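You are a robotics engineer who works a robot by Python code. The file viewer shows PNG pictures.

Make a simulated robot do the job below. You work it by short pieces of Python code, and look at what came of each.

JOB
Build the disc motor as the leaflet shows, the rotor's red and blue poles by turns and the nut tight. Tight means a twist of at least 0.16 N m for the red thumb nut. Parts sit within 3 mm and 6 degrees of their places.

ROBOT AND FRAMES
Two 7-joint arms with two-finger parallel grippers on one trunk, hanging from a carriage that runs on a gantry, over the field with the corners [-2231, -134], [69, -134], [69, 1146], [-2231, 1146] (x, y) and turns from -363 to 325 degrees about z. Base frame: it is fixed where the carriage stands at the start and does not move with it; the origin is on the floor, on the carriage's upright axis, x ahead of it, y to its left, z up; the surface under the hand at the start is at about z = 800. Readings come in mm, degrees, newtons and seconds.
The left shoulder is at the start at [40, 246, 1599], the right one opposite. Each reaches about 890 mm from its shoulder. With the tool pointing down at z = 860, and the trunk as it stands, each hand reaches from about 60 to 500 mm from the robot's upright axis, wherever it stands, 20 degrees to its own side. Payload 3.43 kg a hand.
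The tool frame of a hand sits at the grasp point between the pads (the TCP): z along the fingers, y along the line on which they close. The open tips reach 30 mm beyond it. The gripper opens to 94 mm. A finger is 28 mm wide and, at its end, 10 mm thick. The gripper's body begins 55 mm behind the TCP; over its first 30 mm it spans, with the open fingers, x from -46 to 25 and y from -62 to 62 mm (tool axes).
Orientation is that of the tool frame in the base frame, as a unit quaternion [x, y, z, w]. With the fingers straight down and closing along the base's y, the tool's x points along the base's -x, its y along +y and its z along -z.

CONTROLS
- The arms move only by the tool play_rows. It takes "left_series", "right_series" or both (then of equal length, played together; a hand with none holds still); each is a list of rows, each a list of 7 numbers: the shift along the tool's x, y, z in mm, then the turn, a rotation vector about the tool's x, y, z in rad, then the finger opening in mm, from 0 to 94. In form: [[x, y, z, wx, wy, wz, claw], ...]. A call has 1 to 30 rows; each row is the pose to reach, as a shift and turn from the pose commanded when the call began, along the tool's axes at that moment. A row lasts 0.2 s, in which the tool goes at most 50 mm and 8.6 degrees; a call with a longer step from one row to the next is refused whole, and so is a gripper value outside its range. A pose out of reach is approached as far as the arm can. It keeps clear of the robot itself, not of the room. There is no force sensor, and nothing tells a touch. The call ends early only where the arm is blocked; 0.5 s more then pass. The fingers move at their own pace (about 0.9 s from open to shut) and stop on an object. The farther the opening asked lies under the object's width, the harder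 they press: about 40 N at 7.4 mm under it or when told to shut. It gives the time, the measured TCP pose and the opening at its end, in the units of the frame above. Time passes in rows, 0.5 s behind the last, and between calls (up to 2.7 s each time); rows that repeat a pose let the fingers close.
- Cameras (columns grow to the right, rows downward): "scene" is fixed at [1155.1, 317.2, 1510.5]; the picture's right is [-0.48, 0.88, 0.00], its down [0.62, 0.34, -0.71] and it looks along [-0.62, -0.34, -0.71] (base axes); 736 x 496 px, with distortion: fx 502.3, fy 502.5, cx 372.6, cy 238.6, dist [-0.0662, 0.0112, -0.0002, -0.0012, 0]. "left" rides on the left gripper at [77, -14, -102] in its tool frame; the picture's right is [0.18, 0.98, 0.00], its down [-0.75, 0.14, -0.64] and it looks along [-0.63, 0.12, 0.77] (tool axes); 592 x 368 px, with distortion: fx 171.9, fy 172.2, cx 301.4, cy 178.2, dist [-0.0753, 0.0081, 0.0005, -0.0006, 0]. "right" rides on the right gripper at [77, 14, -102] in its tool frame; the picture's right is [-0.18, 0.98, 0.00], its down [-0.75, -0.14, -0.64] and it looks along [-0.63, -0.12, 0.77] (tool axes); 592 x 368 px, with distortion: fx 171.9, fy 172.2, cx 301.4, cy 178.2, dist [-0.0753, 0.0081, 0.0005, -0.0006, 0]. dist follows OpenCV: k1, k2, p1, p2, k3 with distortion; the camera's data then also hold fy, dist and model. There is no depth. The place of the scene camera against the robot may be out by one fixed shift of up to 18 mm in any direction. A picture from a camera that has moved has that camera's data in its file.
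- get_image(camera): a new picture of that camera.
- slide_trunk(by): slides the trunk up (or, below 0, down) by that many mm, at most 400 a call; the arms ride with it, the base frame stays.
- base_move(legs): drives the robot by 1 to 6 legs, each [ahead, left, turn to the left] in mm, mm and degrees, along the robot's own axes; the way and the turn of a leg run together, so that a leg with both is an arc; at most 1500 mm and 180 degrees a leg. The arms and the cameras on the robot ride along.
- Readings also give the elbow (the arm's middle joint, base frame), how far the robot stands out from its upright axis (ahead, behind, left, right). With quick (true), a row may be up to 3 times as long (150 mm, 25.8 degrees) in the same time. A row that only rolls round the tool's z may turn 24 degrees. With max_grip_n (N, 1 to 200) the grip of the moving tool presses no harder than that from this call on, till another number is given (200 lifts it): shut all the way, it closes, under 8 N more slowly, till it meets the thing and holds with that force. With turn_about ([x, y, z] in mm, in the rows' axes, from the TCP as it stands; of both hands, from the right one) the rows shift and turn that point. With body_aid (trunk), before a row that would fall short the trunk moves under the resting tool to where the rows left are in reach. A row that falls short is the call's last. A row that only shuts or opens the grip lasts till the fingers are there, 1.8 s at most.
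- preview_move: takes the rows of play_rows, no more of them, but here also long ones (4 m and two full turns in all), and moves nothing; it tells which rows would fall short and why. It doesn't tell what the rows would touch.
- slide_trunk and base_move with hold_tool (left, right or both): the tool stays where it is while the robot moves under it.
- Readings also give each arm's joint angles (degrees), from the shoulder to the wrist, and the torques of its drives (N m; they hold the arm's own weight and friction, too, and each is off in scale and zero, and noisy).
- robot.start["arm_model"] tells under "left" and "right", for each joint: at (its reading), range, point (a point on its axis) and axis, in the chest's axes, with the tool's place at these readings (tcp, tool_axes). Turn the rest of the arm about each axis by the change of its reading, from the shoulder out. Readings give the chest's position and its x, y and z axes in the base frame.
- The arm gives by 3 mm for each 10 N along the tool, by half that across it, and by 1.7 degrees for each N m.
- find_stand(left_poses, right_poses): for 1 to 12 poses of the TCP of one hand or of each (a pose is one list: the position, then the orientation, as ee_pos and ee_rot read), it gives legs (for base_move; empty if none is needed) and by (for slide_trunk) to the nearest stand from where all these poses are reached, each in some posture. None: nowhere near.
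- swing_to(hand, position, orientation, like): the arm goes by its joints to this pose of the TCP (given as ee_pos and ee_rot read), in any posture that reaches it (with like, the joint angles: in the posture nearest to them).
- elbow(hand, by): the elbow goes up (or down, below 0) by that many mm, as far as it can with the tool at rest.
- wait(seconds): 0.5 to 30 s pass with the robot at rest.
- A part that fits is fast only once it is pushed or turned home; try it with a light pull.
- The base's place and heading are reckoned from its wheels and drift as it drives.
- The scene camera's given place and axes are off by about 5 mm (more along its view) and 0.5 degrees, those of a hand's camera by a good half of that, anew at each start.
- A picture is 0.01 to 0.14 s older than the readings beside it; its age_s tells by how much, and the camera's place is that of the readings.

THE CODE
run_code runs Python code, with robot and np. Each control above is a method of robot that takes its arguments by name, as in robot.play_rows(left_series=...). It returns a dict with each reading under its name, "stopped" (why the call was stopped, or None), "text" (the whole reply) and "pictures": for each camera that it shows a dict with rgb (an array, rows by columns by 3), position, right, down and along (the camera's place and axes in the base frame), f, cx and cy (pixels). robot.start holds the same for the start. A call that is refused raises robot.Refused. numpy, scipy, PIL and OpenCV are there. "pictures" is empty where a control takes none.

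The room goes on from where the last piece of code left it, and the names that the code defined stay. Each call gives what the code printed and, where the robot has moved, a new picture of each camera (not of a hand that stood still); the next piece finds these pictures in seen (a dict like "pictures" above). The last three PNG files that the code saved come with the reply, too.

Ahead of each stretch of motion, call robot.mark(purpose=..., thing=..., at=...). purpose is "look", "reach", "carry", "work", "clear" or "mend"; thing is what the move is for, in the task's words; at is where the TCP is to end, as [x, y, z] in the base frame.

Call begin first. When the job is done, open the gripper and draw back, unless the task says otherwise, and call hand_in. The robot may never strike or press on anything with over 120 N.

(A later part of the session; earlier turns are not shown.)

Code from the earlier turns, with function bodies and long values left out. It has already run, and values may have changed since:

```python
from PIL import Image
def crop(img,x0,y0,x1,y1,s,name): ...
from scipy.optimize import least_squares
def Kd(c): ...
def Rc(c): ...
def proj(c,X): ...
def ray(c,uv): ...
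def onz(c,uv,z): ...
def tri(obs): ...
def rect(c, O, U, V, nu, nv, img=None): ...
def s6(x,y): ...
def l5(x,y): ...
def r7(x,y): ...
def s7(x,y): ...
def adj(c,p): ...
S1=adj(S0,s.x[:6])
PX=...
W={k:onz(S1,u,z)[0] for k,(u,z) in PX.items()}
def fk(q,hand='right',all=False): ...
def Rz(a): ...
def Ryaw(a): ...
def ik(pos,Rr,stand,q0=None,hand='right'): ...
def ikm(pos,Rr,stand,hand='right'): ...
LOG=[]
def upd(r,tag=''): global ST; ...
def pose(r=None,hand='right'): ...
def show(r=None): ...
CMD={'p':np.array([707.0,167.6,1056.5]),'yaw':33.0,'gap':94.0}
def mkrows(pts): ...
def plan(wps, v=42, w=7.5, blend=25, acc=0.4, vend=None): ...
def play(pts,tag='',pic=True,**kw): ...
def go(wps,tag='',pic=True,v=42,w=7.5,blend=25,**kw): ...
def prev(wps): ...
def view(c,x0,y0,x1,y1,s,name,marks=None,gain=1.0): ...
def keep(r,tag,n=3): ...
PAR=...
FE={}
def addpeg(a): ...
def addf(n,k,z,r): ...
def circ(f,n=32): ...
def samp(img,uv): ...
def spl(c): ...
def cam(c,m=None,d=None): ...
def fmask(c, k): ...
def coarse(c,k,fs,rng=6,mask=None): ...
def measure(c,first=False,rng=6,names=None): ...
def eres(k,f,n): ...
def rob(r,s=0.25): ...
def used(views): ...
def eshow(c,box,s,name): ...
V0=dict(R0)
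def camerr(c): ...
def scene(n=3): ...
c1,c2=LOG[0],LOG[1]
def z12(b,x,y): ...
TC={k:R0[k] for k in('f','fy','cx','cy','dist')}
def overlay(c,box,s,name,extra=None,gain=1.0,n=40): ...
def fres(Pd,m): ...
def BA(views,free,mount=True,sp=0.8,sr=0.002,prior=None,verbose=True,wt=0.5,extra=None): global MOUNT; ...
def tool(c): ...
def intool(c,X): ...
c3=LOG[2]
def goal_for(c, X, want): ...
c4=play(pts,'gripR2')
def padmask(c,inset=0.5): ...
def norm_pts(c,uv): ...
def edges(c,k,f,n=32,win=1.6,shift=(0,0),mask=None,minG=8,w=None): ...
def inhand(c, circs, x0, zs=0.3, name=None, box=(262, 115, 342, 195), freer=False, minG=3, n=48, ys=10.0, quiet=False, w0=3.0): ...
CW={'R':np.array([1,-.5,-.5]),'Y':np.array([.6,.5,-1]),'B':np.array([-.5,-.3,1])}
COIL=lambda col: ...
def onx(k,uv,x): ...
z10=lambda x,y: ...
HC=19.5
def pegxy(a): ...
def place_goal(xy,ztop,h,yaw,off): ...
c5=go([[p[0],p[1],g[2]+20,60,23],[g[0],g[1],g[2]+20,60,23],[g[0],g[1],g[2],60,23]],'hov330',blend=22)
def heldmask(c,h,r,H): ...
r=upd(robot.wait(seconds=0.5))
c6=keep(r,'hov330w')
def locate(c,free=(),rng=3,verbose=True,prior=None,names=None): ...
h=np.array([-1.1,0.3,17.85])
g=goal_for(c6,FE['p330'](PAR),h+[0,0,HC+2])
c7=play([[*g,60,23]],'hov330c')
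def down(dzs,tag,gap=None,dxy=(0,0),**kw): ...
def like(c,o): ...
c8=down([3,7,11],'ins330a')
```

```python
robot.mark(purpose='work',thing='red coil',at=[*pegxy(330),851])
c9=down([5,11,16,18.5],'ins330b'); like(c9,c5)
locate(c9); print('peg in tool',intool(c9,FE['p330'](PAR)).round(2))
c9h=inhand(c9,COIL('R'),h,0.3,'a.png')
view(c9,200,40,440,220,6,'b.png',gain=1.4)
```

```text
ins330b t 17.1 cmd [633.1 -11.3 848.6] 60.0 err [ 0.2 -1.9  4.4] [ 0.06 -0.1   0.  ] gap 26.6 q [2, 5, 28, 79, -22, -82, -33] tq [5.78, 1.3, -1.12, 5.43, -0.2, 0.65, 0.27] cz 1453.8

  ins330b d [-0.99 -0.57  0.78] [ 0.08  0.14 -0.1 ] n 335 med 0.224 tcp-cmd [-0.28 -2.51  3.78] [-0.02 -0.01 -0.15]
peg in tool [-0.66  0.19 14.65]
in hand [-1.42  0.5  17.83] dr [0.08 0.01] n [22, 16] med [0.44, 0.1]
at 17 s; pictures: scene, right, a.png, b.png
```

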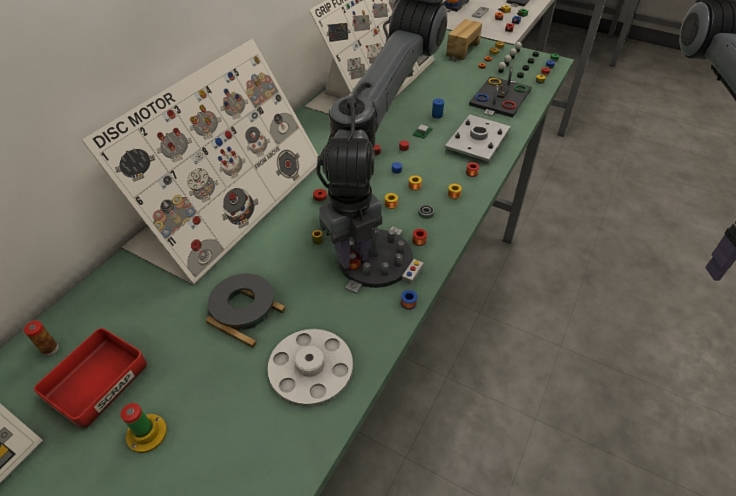

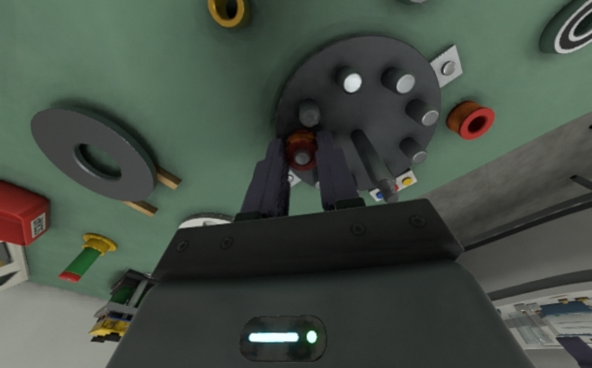

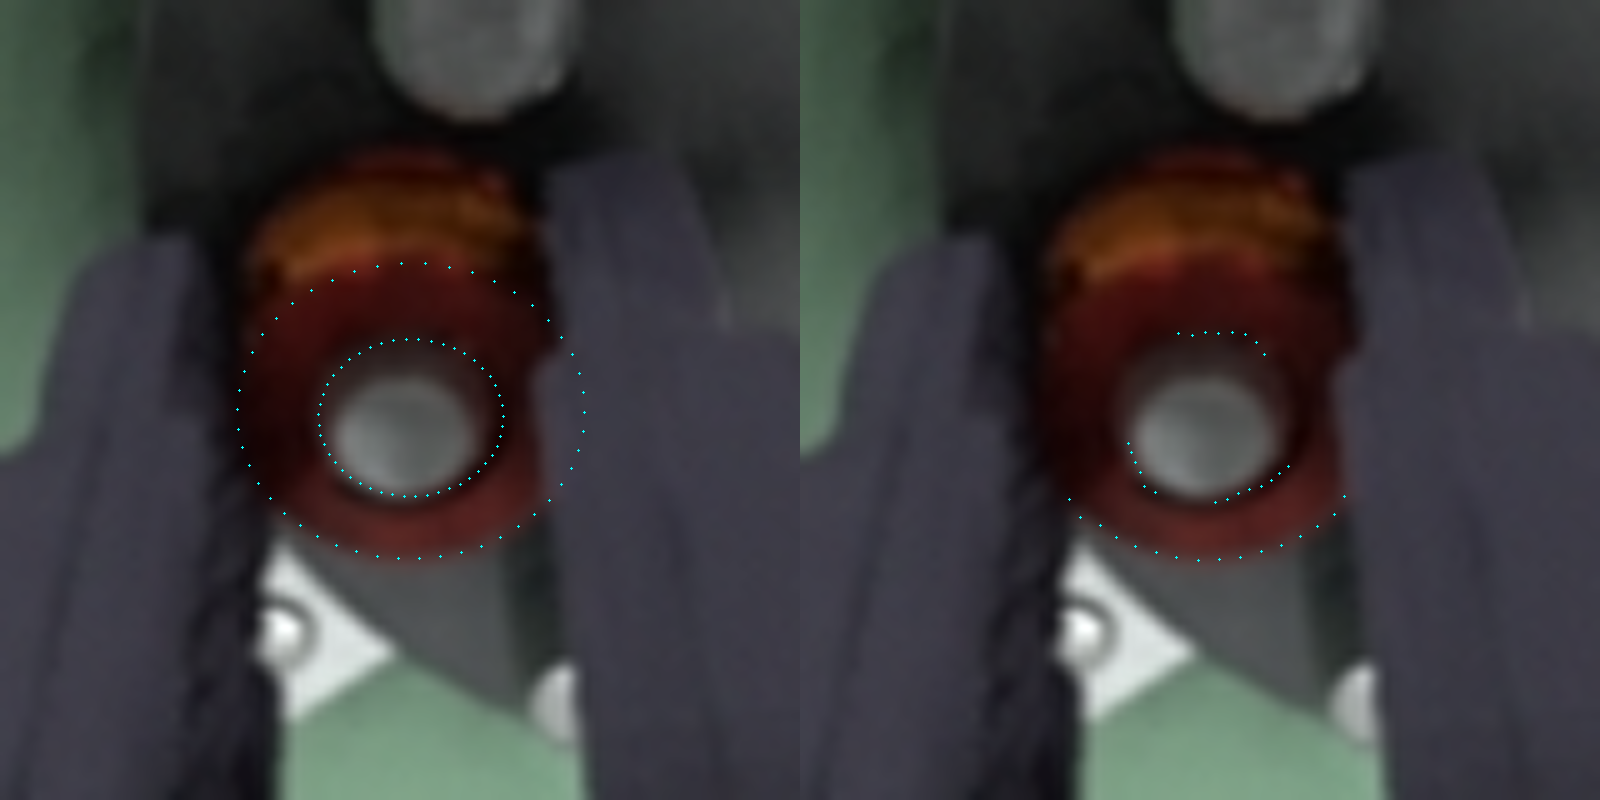

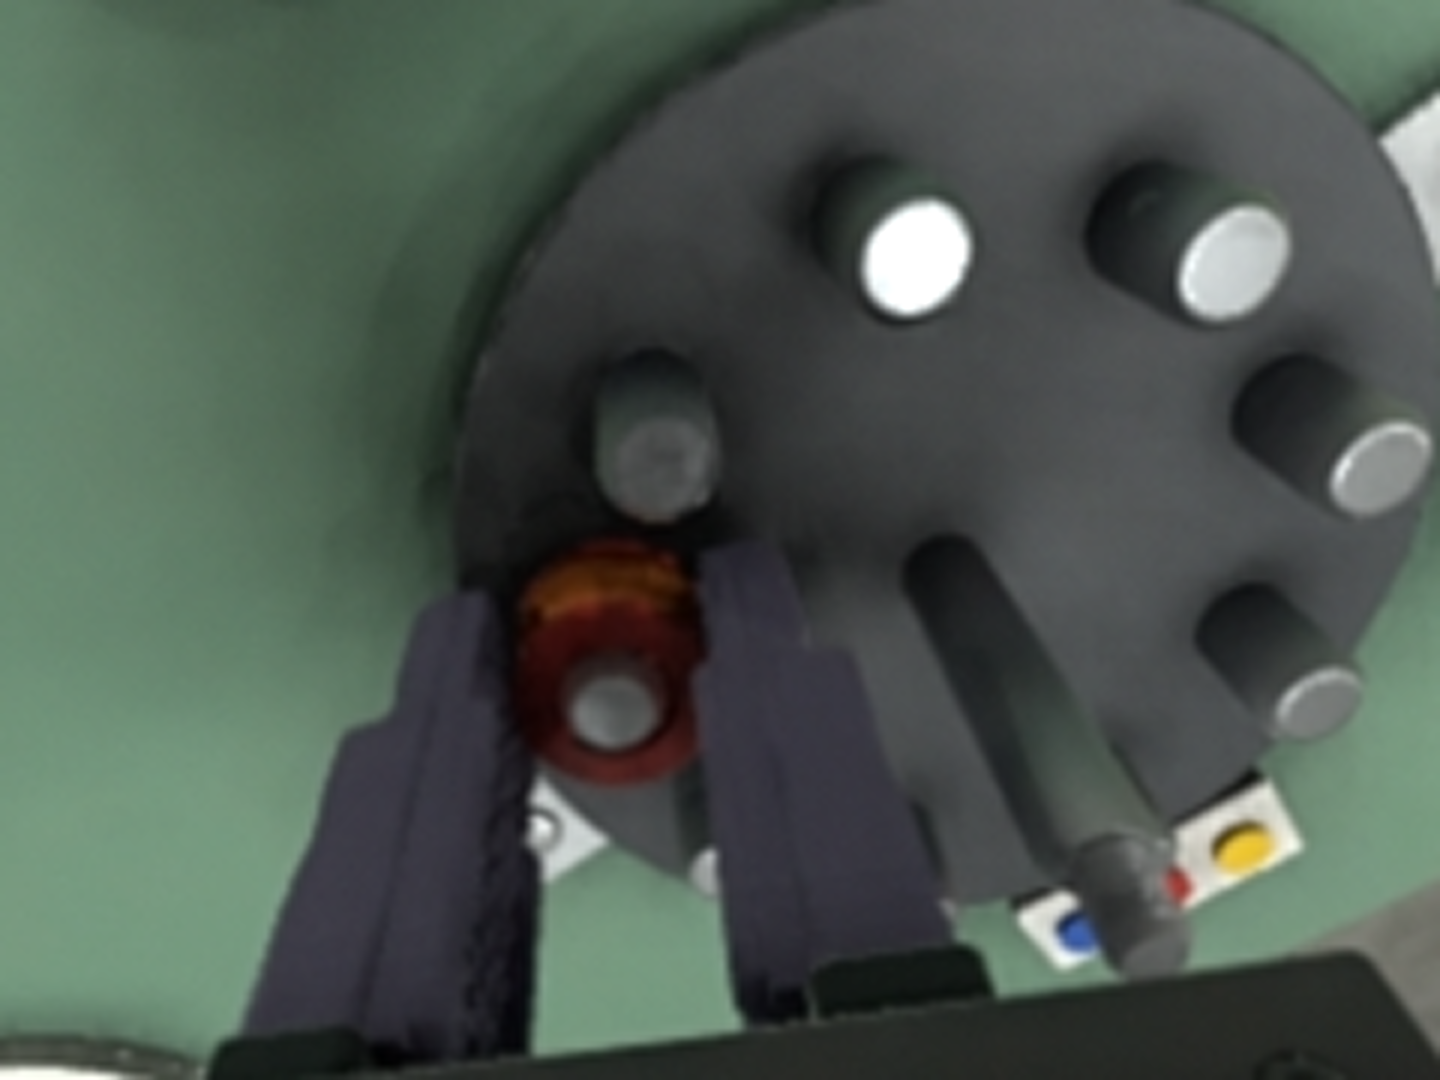

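```python
c10=down([1.5,3],'ins330c'); like(c10,c5)
locate(c10); print('peg in tool',intool(c10,FE['p330'](PAR)).round(2))
FAR=lambda col:[(0,PAR['rco'],[(110,250)],-CW[col])]
for a in (c5,c8,c9,c10): inhand(a,FAR('R'),h,0.02,ys=0.05,w0=2)
Image.fromarray(np.hstack([view(a,272,120,332,180,8,None,gain=1.8) for a in (c5,c9,c10)])).save('a.png')
```

```text
ins330c t 17.9 cmd [633.1 -11.3 845.6] 60.0 err [ 1.1 -1.7  4.6] [-0.1  -0.06  0.  ] gap 25.6 q [3, 5, 28, 78, -22, -82, -33] tq [5.32, 1.99, -0.49, 3.47, -0.01, 0.85, 0.29] cz 1453.7

  ins330c d [-1.28 -0.58  0.04] [-0.02 -0.03  0.03] n 348 med 0.219 tcp-cmd [ 0.08 -2.04  4.15] [-0.1   0.   -0.02]
peg in tool [-0.09  0.27 12.03]
in hand [-1.    0.3  17.85] dr [-0.01] n [16] med [0.13]
in hand [-0.78  0.3  17.85] dr [0.01] n [16] med [0.17]
in hand [-1.43  0.3  17.85] dr [-0.] n [16] med [0.06]
in hand [-2.96  0.3  17.85] dr [0.01] n [16] med [0.25]
at 18 s; pictures: scene, a.png
```

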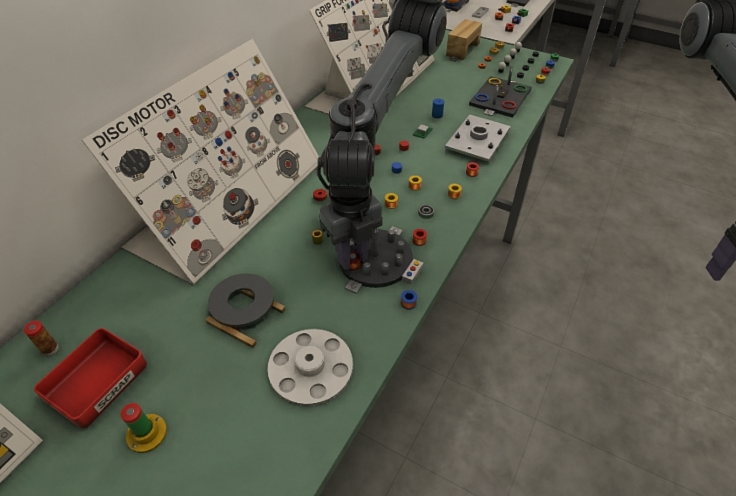

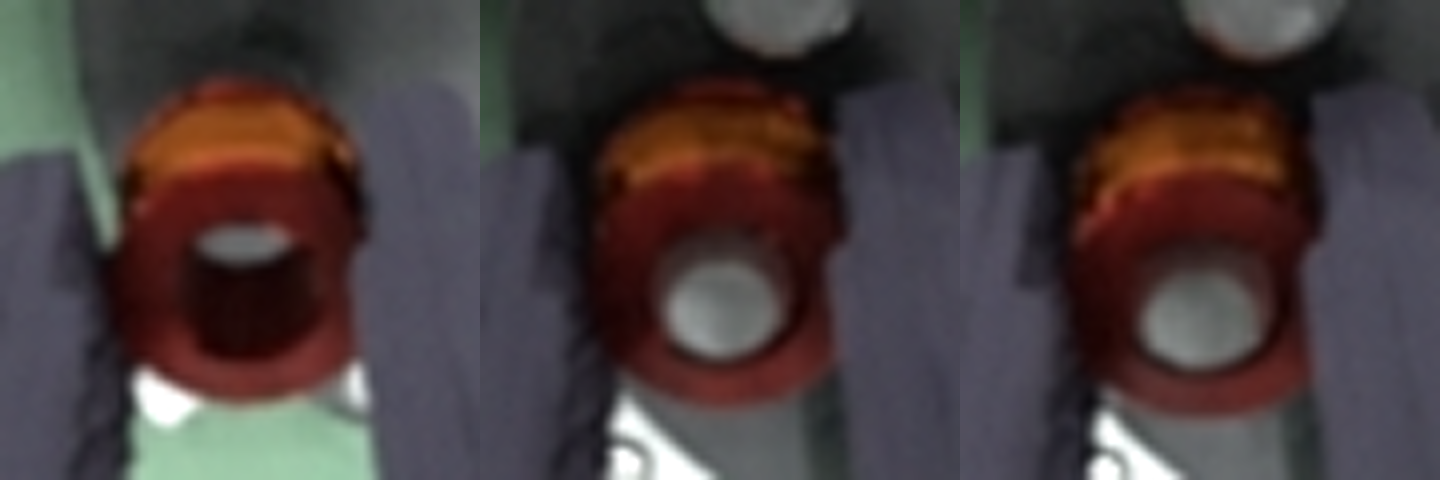

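```python
def zfit(c,xy,r,z0,arcw=60,w=None,win=2.5,minG=3):
    k=cam(c); a0=np.degrees(np.arctan2(*(k['position'][:2]-xy)[::-1])); z=z0
    for it in range(3):
        e=edges(c,k,(xy[0],xy[1],z,r),72 if r<30 else 200,win=win if it==0 else 1.3,w=w,minG=minG,mask=fmask(c,k))
        if e is None: return None
        n=72 if r<30 else 200; ok=np.abs((e['idx']*360/n-a0+180)%360-180)<arcw
        if ok.sum()<4: return None
        N=norm_pts(c,e['uv'][ok]); z=least_squares(lambda p:rob(eres(k,(xy[0],xy[1],p[0],r),N),0.5),[z]).x[0]
    return round(z,2),int(ok.sum())
for a in (c2,c3,c4,c5,c9):
    print(a['tag'],'R1 bottom',zfit(a,[PAR['R1x'],PAR['R1y']],PAR['rco'],803,w=-CW['R']),'B2 bottom',zfit(a,[PAR['B2x'],PAR['B2y']],PAR['rco'],803,w=[0,1,0]),'plate bottom',zfit(a,[PAR['ax'],PAR['ay']],PAR['rb'],804,40,w=[0,1,0]))
ex=[(PAR['R1x'],PAR['R1y'],z,PAR['rco']) for z in (802.85,)]+[(PAR['ax'],PAR['ay'],804,PAR['rb'])]+[(*pegxy(a),PAR['zb'],6.8) for a in range(10,360,40)]
overlay(c9,(330,30,510,190),8,'a.png',ex,gain=1.5)
overlay(c4,(410,20,592,210),7,'b.png',ex,gain=1.5)
sn=scene(); view(sn,310,200,430,300,10,'c.png',gain=1.5)
```

```text
hovR2 R1 bottom (np.float64(805.03), 17) B2 bottom (np.float64(803.17), 8) plate bottom (np.float64(803.12), 44)
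hovR2b R1 bottom None B2 bottom (np.float64(803.48), 24) plate bottom (np.float64(803.54), 31)
gripR2 R1 bottom None B2 bottom (np.float64(803.52), 24) plate bottom (np.float64(803.23), 31)
hov330 R1 bottom (np.float64(805.26), 24) B2 bottom None plate bottom (np.float64(796.8), 20)
ins330b R1 bottom (np.float64(804.8), 24) B2 bottom None plate bottom (np.float64(793.13), 13)
at 18 s; pictures: a.png, b.png, c.png
```

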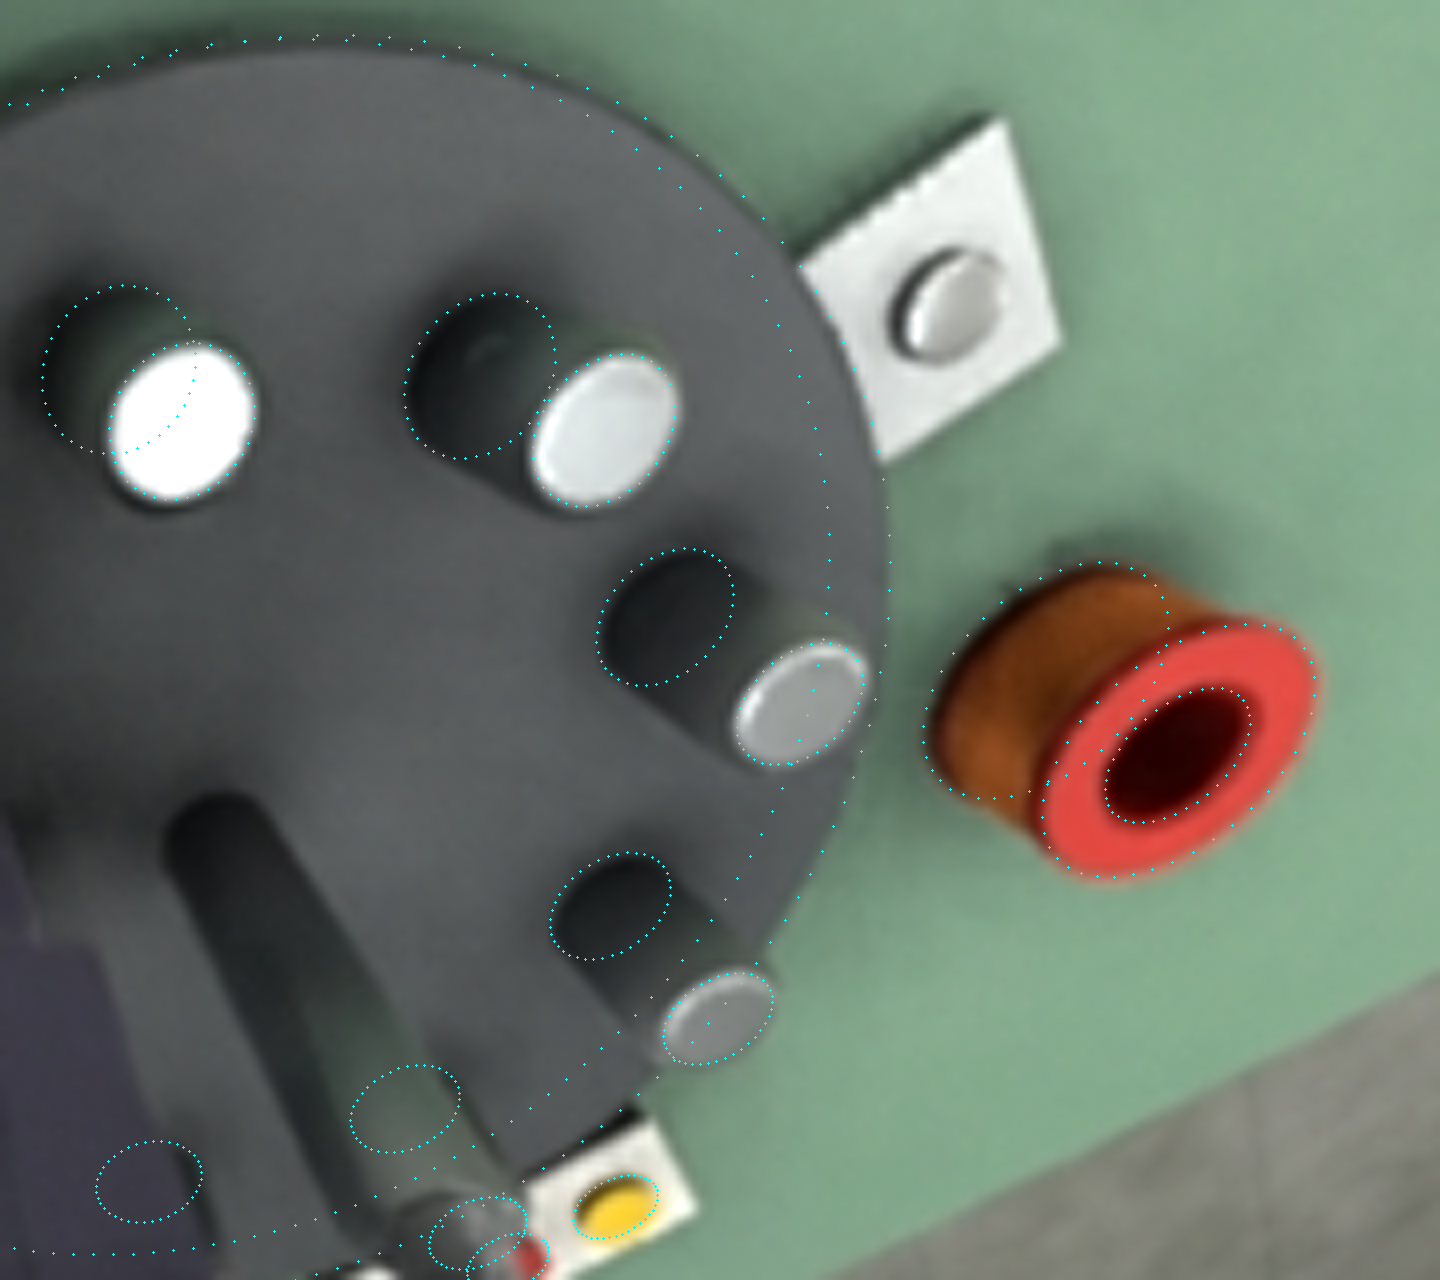

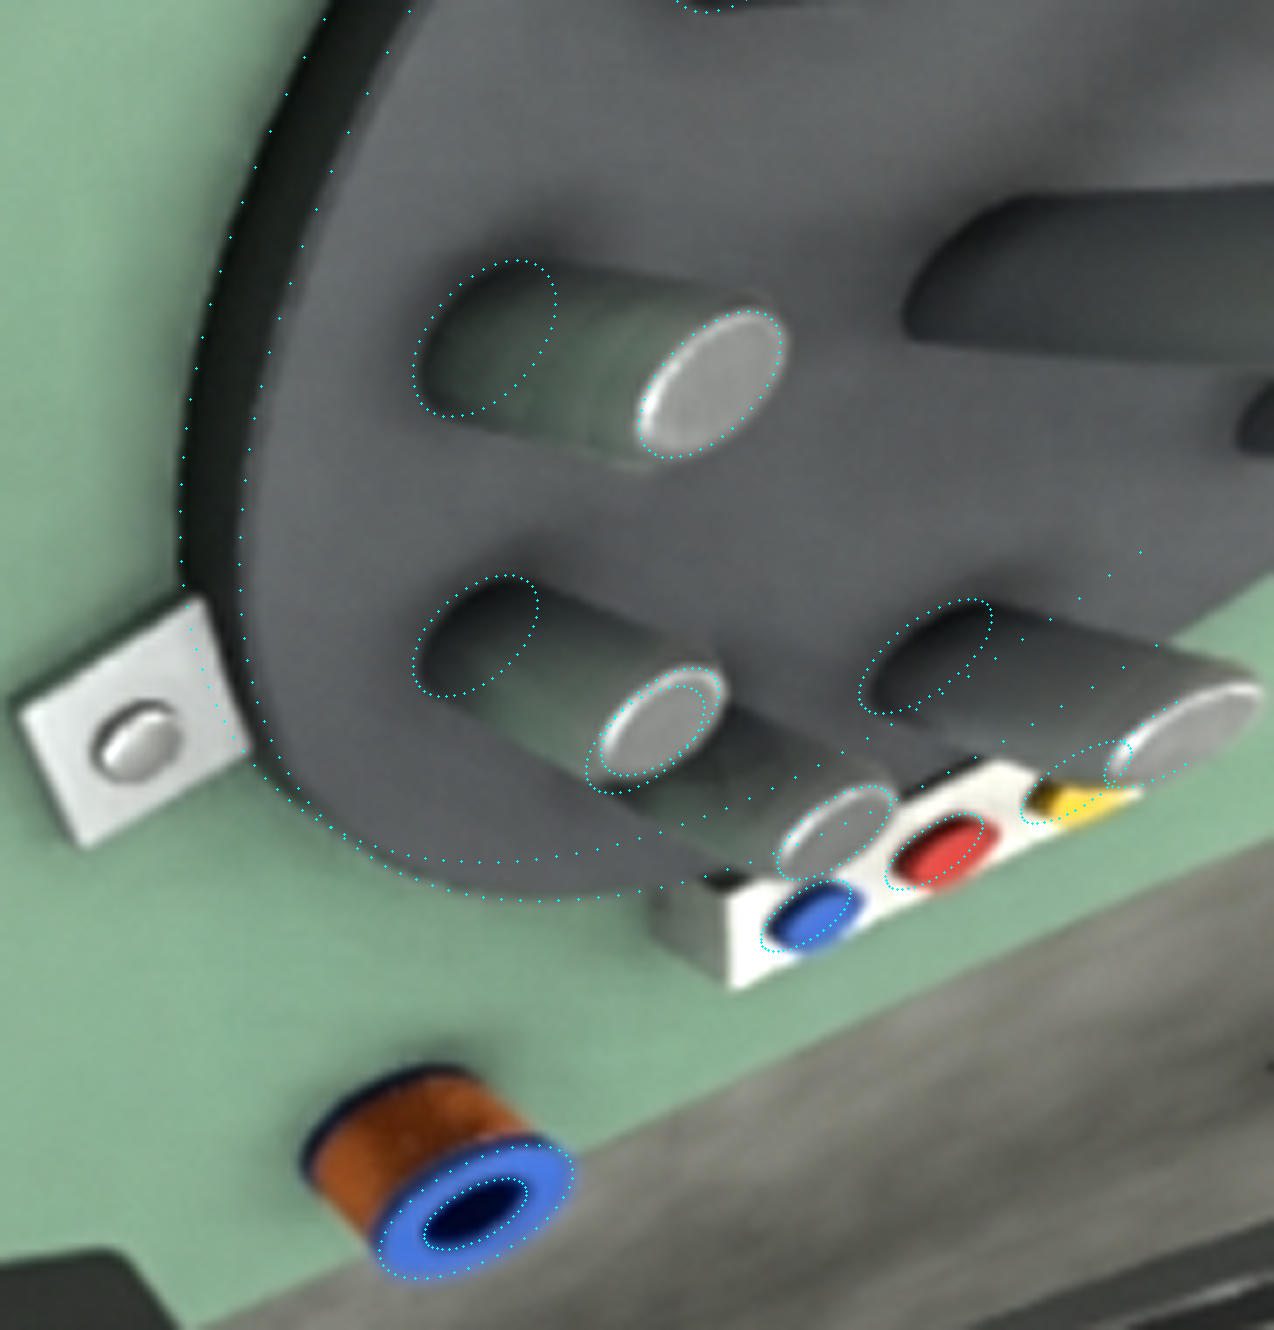

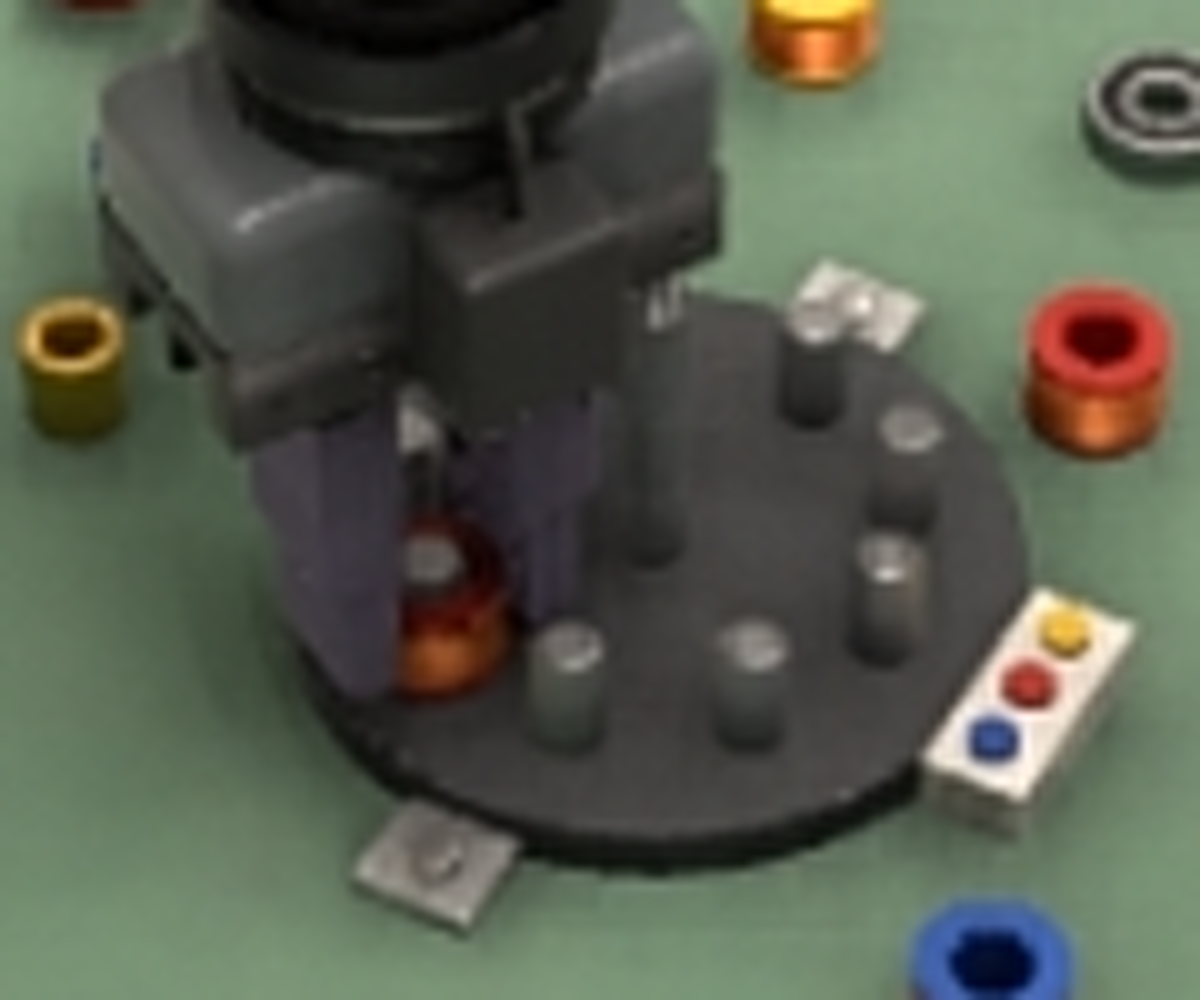

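```python
c11=down([-3.5,-7.2],'pull330'); like(c11,c5)
locate(c11); print('peg in tool',intool(c11,FE['p330'](PAR)).round(2))
for a in (c10,c11): inhand(a,FAR('R'),h+[-1.5,0,0],0.02,ys=0.05,w0=2)
Image.fromarray(np.hstack([view(a,272,120,332,180,8,None,gain=1.8) for a in (c9,c10,c11)])).save('a.png')
```

```text
pull330 t 18.6 cmd [633.1 -11.3 852.8] 60.0 err [ 1.  -2.7  0.2] [-0.04 -0.16 -0.16] gap 25.6 q [2, 5, 28, 79, -22, -82, -33] tq [7.57, 2.79, -0.85, 7.21, -0.28, -0.12, 0.23] cz 1453.5

  pull330 d [-1.16 -0.79 -0.39] [-0.02 -0.01 -0.08] n 336 med 0.227 tcp-cmd [-0.45 -2.4  -1.49] [-0.11 -0.12 -0.16]
peg in tool [-0.66  0.02 13.58]
in hand [-2.96  0.3  17.85] dr [0.01] n [16] med [0.25]
in hand [-2.9   0.3  17.85] dr [0.01] n [16] med [0.23]
at 19 s; pictures: scene, a.png
```

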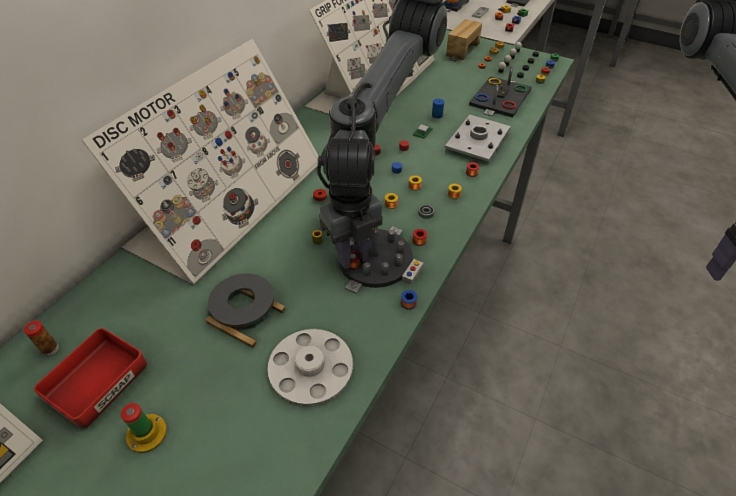

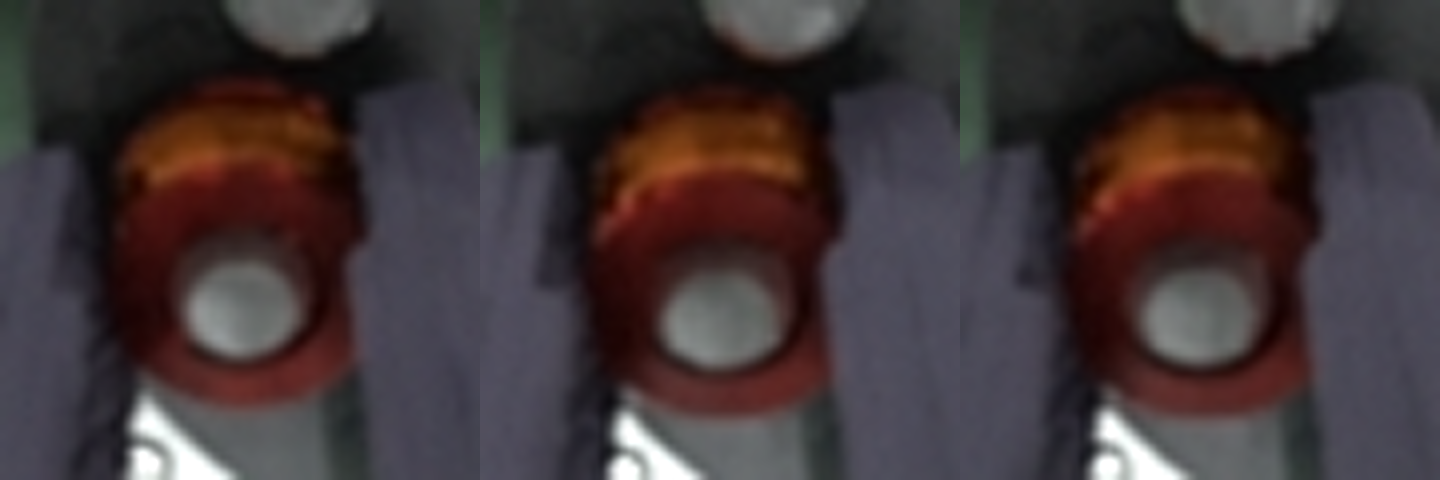

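```python
p=CMD['p'].copy()
c12=play([[*p,60,18]]+[[p[0],p[1],p[2]-d,60,18] for d in (4,8,11)],'press330'); like(c12,c5)
locate(c12); print('peg in tool',intool(c12,FE['p330'](PAR)).round(2))
def coilz(c,col,peg,x0):
    hh=inhand(c,FAR(col),x0,0.02,ys=0.05,w0=2.5,quiet=True); pt=intool(c,FE['p%d'%peg](PAR)); o=cam(TC)['position']
    sl=(o[0]+PAR['rco']-hh[0])/(hh[2]-o[2]); z=o[2]+(o[0]+PAR['rco']-pt[0])/sl
    print(c['tag'],'coil top in tool %.2f, peg proud %.2f'%(z,z-pt[2]))
for a in (c9,c10,c11,c12): coilz(a,'R',330,h+[-1.5,0,0])
Image.fromarray(np.hstack([view(a,272,120,332,180,8,None,gain=1.8) for a in (c10,c11,c12)])).save('a.png')
```

```text
press330 t 20.1 cmd [633.1 -11.3 841.8] 60.0 err [ 1.5 -2.   8.5] [-0.1  -0.06 -0.16] gap 25.2 q [3, 5, 28, 78, -22, -82, -33] tq [3.69, 1.0, -0.41, 0.53, 0.07, 1.57, 0.13] cz 1453.7

  press330 d [-1.25 -1.44 -0.14] [-0.01 -0.05 -0.03] n 342 med 0.217 tcp-cmd [-0.32 -2.22  7.92] [-0.17 -0.04 -0.12]
peg in tool [-0.46  0.04 12.  ]
ins330b coil top in tool 16.82, peg proud 2.17
ins330c coil top in tool 14.09, peg proud 2.06
pull330 coil top in tool 14.91, peg proud 1.33
press330 coil top in tool 14.59, peg proud 2.59
at 20 s; pictures: scene, a.png
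```

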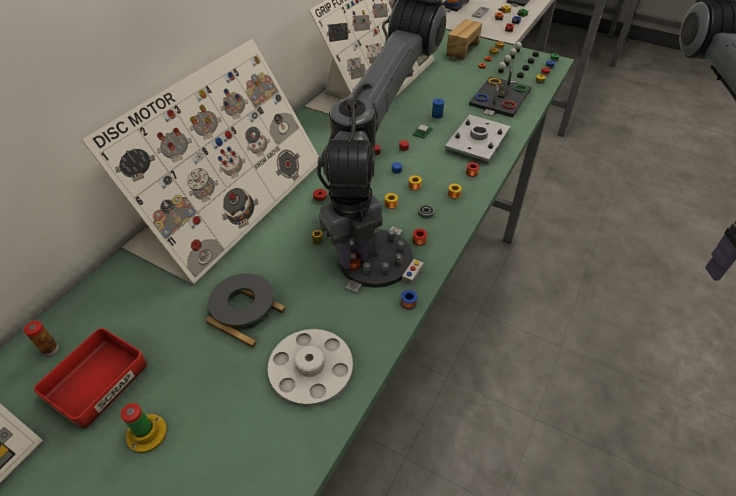

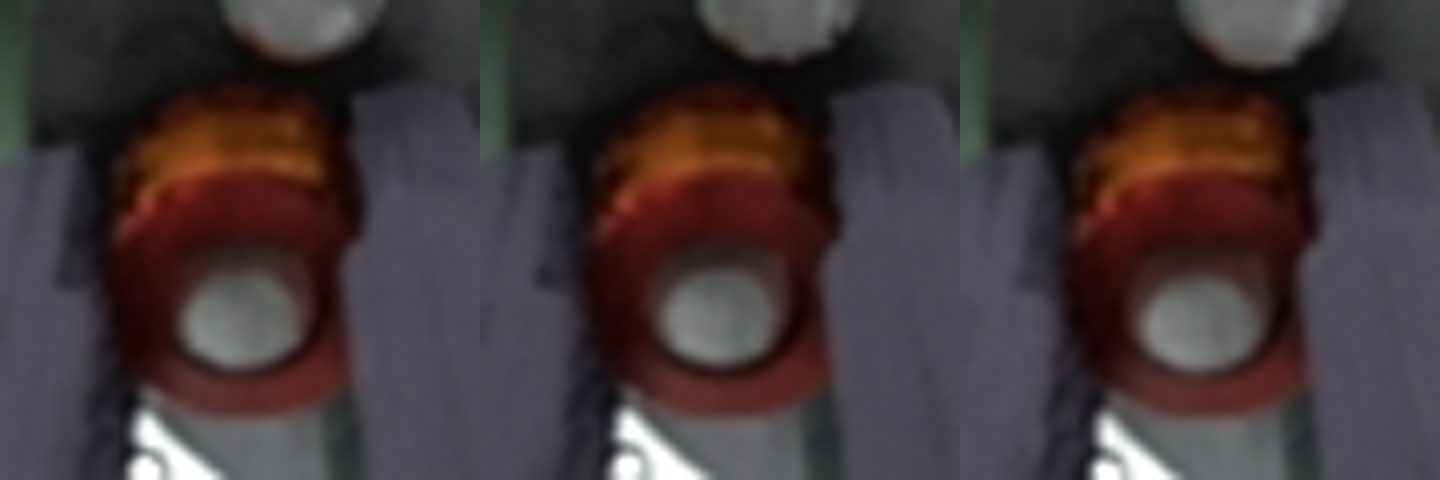

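```python
c13=down([-5,-9,-11],'pull330b'); like(c13,c5)
locate(c13); print('peg in tool',intool(c13,FE['p330'](PAR)).round(2)); coilz(c13,'R',330,h+[-1.5,0,0])
```

```text
pull330b t 21.0 cmd [633.1 -11.3 852.8] 60.0 err [ 0.2 -2.8  0.5] [-0.08 -0.31 -0.16] gap 25.2 q [2, 5, 28, 79, -22, -82, -33] tq [7.3, 2.82, -0.64, 6.66, -0.24, -0.05, 0.23] cz 1452.9

  pull330b d [-2.26  1.01 -0.28] [-0.   -0.02 -0.05] n 349 med 0.216 tcp-cmd [-0.5  -2.36 -1.14] [-0.13 -0.31 -0.17]
peg in tool [-0.63 -0.   13.93]
pull330b coil top in tool 14.97, peg proud 1.04
at 21 s; pictures: scene
```

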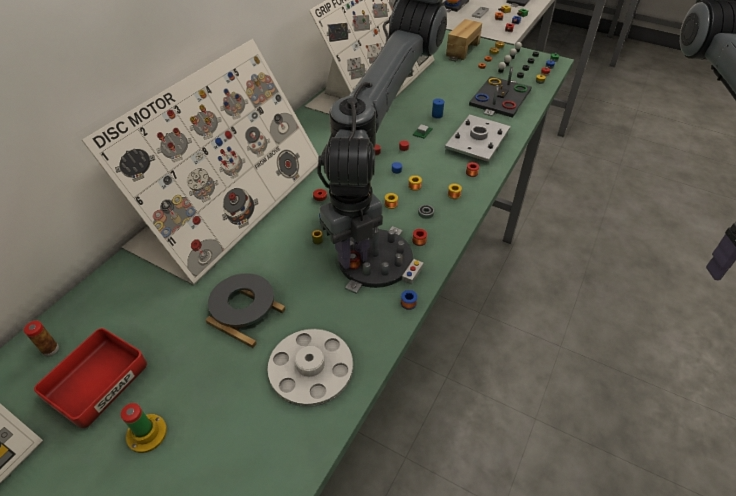

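```python
p=CMD['p'].copy(); zs=p[2]-2.0   # command height at which the coil just sits
c14=play([[p[0]-0.1,p[1]+0.3,zs+d,60,18] for d in (8,18,26,28,25,20,13,6,0,-4,-7,-7)],'re330'); like(c14,c5)
locate(c14); print('peg in tool',intool(c14,FE['p330'](PAR)).round(2)); coilz(c14,'R',330,h+[-1.5,0,0])
c15=down([-5,-9],'pull330c'); like(c15,c5)
locate(c15); print('peg in tool',intool(c15,FE['p330'](PAR)).round(2)); coilz(c15,'R',330,h+[-1.5,0,0])
Image.fromarray(np.hstack([view(a,272,120,332,180,8,None,gain=1.8) for a in (c12,c14,c15)])).save('a.png')
```

```text
re330 t 23.5 cmd [633.  -11.  843.8] 60.0 err [ 1.2 -2.4  7.3] [-0.1  -0.06 -0.1 ] gap 25.2 q [3, 5, 28, 78, -22, -82, -33] tq [3.74, 2.48, 0.0, 2.5, 0.15, 1.34, 0.31] cz 1453.4

  re330 d [-0.5  -1.01  1.  ] [-0.   -0.04 -0.12] n 342 med 0.213 tcp-cmd [-0.06 -2.5   5.93] [-0.11 -0.04 -0.13]
peg in tool [-0.35  0.16 12.  ]
re330 coil top in tool 14.37, peg proud 2.37
pull330c t 24.2 cmd [633.  -11.  852.8] 60.0 err [ 0.3 -1.1 -0.4] [-0.18 -0.37 -0.16] gap 25.2 q [2, 5, 28, 79, -22, -82, -33] tq [7.37, 2.11, -0.83, 7.44, -0.43, 0.01, 0.29] cz 1452.8

  pull330c d [-1.06 -0.46 -0.15] [ 0.    0.03 -0.12] n 354 med 0.207 tcp-cmd [-0.34 -2.44 -1.  ] [-0.16 -0.35 -0.25]
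peg in tool [-0.42 -0.04 14.08]
pull330c coil top in tool 14.61, peg proud 0.53
at 24 s; pictures: scene, a.png
```

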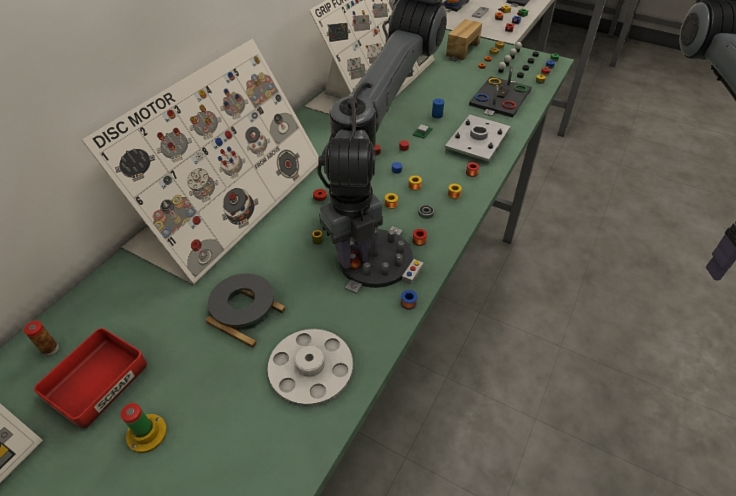

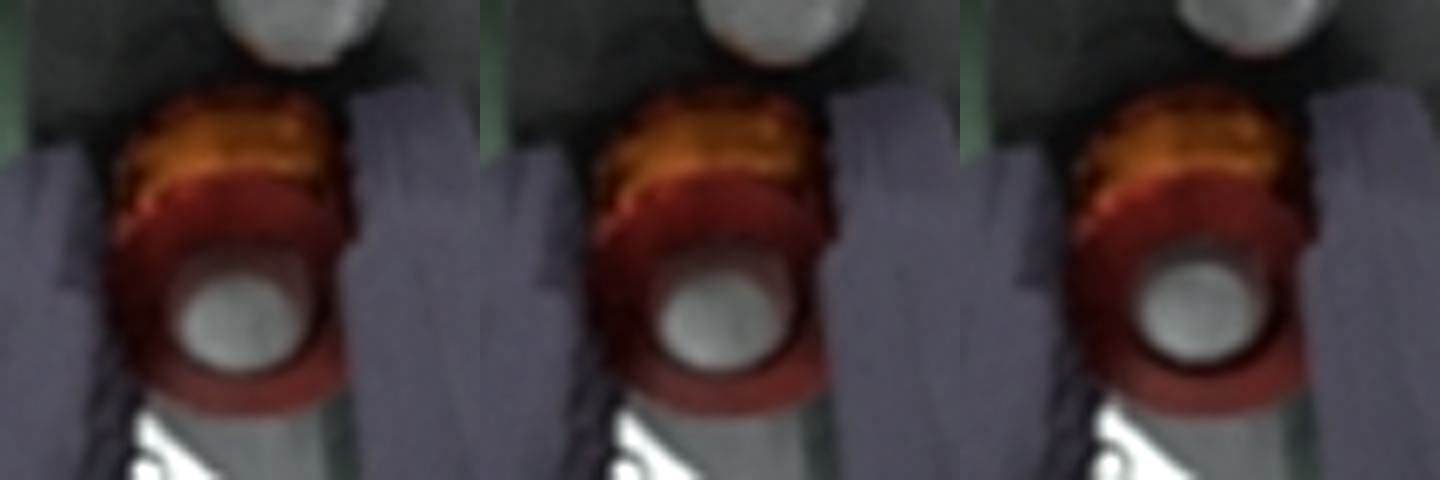

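```python
PAR['zb']=815.3; ZT=803.3; HC=19.7
COILS=['R1','R2','R3','Y1','Y2','Y3','B1','B2','B3']; MAGS=['mr1','mr2','mr3','mb1','mb2','mb3']
for k_ in ['R3','Y1','Y2','Y3','B3','brg1','brg2']+MAGS:
    W[k_]=onz(S1,PX[k_][0],{'R':819.5,'Y':819.5,'B':819.5,'b':809.5,'m':814}[k_[0]])[0]
    PAR[k_+'x'],PAR[k_+'y']=W[k_][:2]+[1.2,-1.2]
GONE={'R2'}; SKIP={'shaft','brg1.o','brg2.o','spacer.o'}
PAR['zcp']=835.0
def cyls(c):
    g=c.get('gone',set()); L=[]
    if 'hide_stator' not in c:
        for a in range(10,360,40): L.append(('p%d'%a,*pegxy(a),6.8,815,836.3))
    L.append(('shaft',PAR['ax'],PAR['ay'],5.8,815,888))
    for k_ in COILS:
        if k_ not in g: L.append((k_,PAR[k_+'x'],PAR[k_+'y'],13.9,ZT,PAR['zc']))
    for k_ in MAGS:
        if k_ not in g: L.append((k_,PAR[k_+'x'],PAR[k_+'y'],PAR['rm'],ZT,PAR['zm']))
    for a in range(10,360,40):
        if 'C%d.o'%a in FE and 'C%d'%a not in g: L.append(('C%d'%a,*pegxy(a),13.9,815,835))
    return L+c.get('occ',[])
def occluded(k,X,L,own):
    o=k['position']; bad=np.zeros(len(X),bool)
    for nm,cx,cy,r,z0,z1 in L:
        if nm==own or z1<=X[0,2]+0.3: continue
        t0=max((z0-X[0,2])/(o[2]-X[0,2]),0); t1=(z1-X[0,2])/(o[2]-X[0,2])
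        d=o[:2]-X[:,:2]; t=np.clip(((np.array([cx,cy])-X[:,:2])*d).sum(1)/(d*d).sum(1),t0,t1)
        bad|=np.linalg.norm(X[:,:2]+d*t[:,None]-[cx,cy],axis=1)<r+1.2
    return bad
FW={}; FARONLY={'plate'}
def measure(c,first=False,rng=6,names=None):
    k=cam(c); mk=fmask(c,k); E={}; L=cyls(c)
    if 'extra_mask' in c: mk=mk|c['extra_mask']
    groups={}
    for nm in (FE if names is None else names):
        if nm.split('.')[0] in c.get('gone',set()) or nm in c.get('skip',set()): continue
        if 'have' in c and nm not in c['have']: continue
        groups.setdefault(nm.split('.')[0],[]).append(nm)
    for g,nms in groups.items():
        fs=[FE[n](PAR) for n in nms]; sh=np.zeros(2)
        q=(np.array(fs[0][:3])-k['position'])@Rc(k).T
        if q[2]<30 or np.hypot(q[0],q[1])/q[2]>1.8 or np.linalg.norm(q)>(520 if c['tag']=='start' else 360): continue
        if first and rng>0: sh=coarse(c,k,fs,rng,mk)
        for n,f in zip(nms,fs):
            N=96 if f[3]>40 else (32 if f[3]>9 else 20)
            e=edges(c,k,f,N,win=2.0 if first else 1.3,shift=sh,mask=mk,minG=5,w=FW.get(n,[-1,-1,-1] if n[0]=='p' and n[1].isdigit() else None))
            if e is None: continue
            X=circ(f,N)[e['idx']]; 
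            if len(X)==0: continue
            ok=~occluded(k,X,L,g)
            if n in FARONLY:
                u=(X[:,:2]-f[:2])/f[3]; ok&=((k['position'][:2]-X[:,:2])*u).sum(1)<-15
            e={a:(b[ok] if a!='frac' else b) for a,b in e.items()}
            if len(e['uv'])>=max(7,0.15*N): E[n]=e
    c['E']=E
    for e in E.values(): e['n']=norm_pts(c,e['uv'])
    return E
for a in LOG+[V0]: a['have']=set(FE)
def addplaced(a):
    n='C%d'%a; PAR[n+'x'],PAR[n+'y']=pegxy(a); addf(n+'.o',n,'zcp','rco')
def stamp(c): c['gone']=set(GONE); c['skip']=set(SKIP); c['have']=set(FE); return c
OFF=np.array([-0.8,-2.0,-1.0])
def release_to(xy,yaw,gap,zhov,tag,zlift,open_to,seat=(),hold=None):
    p=CMD['p'].copy(); y0=CMD['yaw']; pts=[[p[0],p[1],p[2]-d,y0,CMD['gap']] for d in seat]
    if len(seat): p[2]-=seat[-1]
    pts.append([*p,y0,open_to])
    sv=dict(CMD); CMD.update(p=p,gap=open_to)
    tr=plan([[p[0],p[1],zlift,y0,open_to],[xy[0]-OFF[0],xy[1]-OFF[1],max(zlift,zhov+14),yaw,open_to],[xy[0]-OFF[0],xy[1]-OFF[1],zhov-OFF[2],yaw,open_to]],blend=30)
    CMD.update(sv)
    tr[tr[:,2].argmax():,4]=gap
    return pts,tr
robot.mark(purpose='carry',thing='red coil',at=[*pegxy(330),850])
p=CMD['p'].copy()
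play([[p[0],p[1],p[2]-3,60,18]],'seat',pic=False)
robot.mark(purpose='clear',thing='red coil',at=[633,-12,930])
pts,tr=release_to((PAR['R1x'],PAR['R1y']),-20,42,872,'',935,36)
print(tr.round(0))
n=int(np.argmax(tr[:,2]>900))+1
play(pts+list(tr[:n]),'clear',pic=False)
```

```text
seat t 24.9 cmd [633.  -11.  849.8] 60.0 err [ 1.  -2.   1.2] [-0.14 -0.21 -0.16] gap 25.2 q [2, 5, 28, 78, -22, -82, -33] tq [7.15, 3.09, -0.57, 6.74, -0.18, -0.03, 0.13] cz 1453.1
[[633. -11. 866.  60.  36.]
 [633. -11. 897.  60.  36.]
 [626.  -7. 928.  56.  36.]
 [615.  -0. 934.  49.  36.]
 [604.   6. 935.  42.  36.]
 [593.  13. 935.  35.  42.]
 [582.  20. 935.  28.  42.]
 [571.  26. 935.  21.  42.]
 [560.  33. 935.  14.  42.]
 [549.  40. 935.   7.  42.]
 [538.  46. 935.  -0.  42.]
 [527.  53. 935.  -7.  42.]
 [516.  59. 930. -14.  42.]
 [508.  65. 908. -20.  42.]
 [507.  65. 885. -20.  42.]
 [507.  65. 873. -20.  42.]]
clear t 26.6 cmd [626.3  -7.  927.7] 55.8 err [ 1.3 -2.9  0.9] [-0.25 -0.26  0.03] gap 36.0 q [3, -1, 33, 93, -24, -96, -32] tq [8.51, 3.86, -1.0, 7.84, 0.18, 0.11, 0.19] cz 1453.0
at 27 s; pictures: scene, right
```

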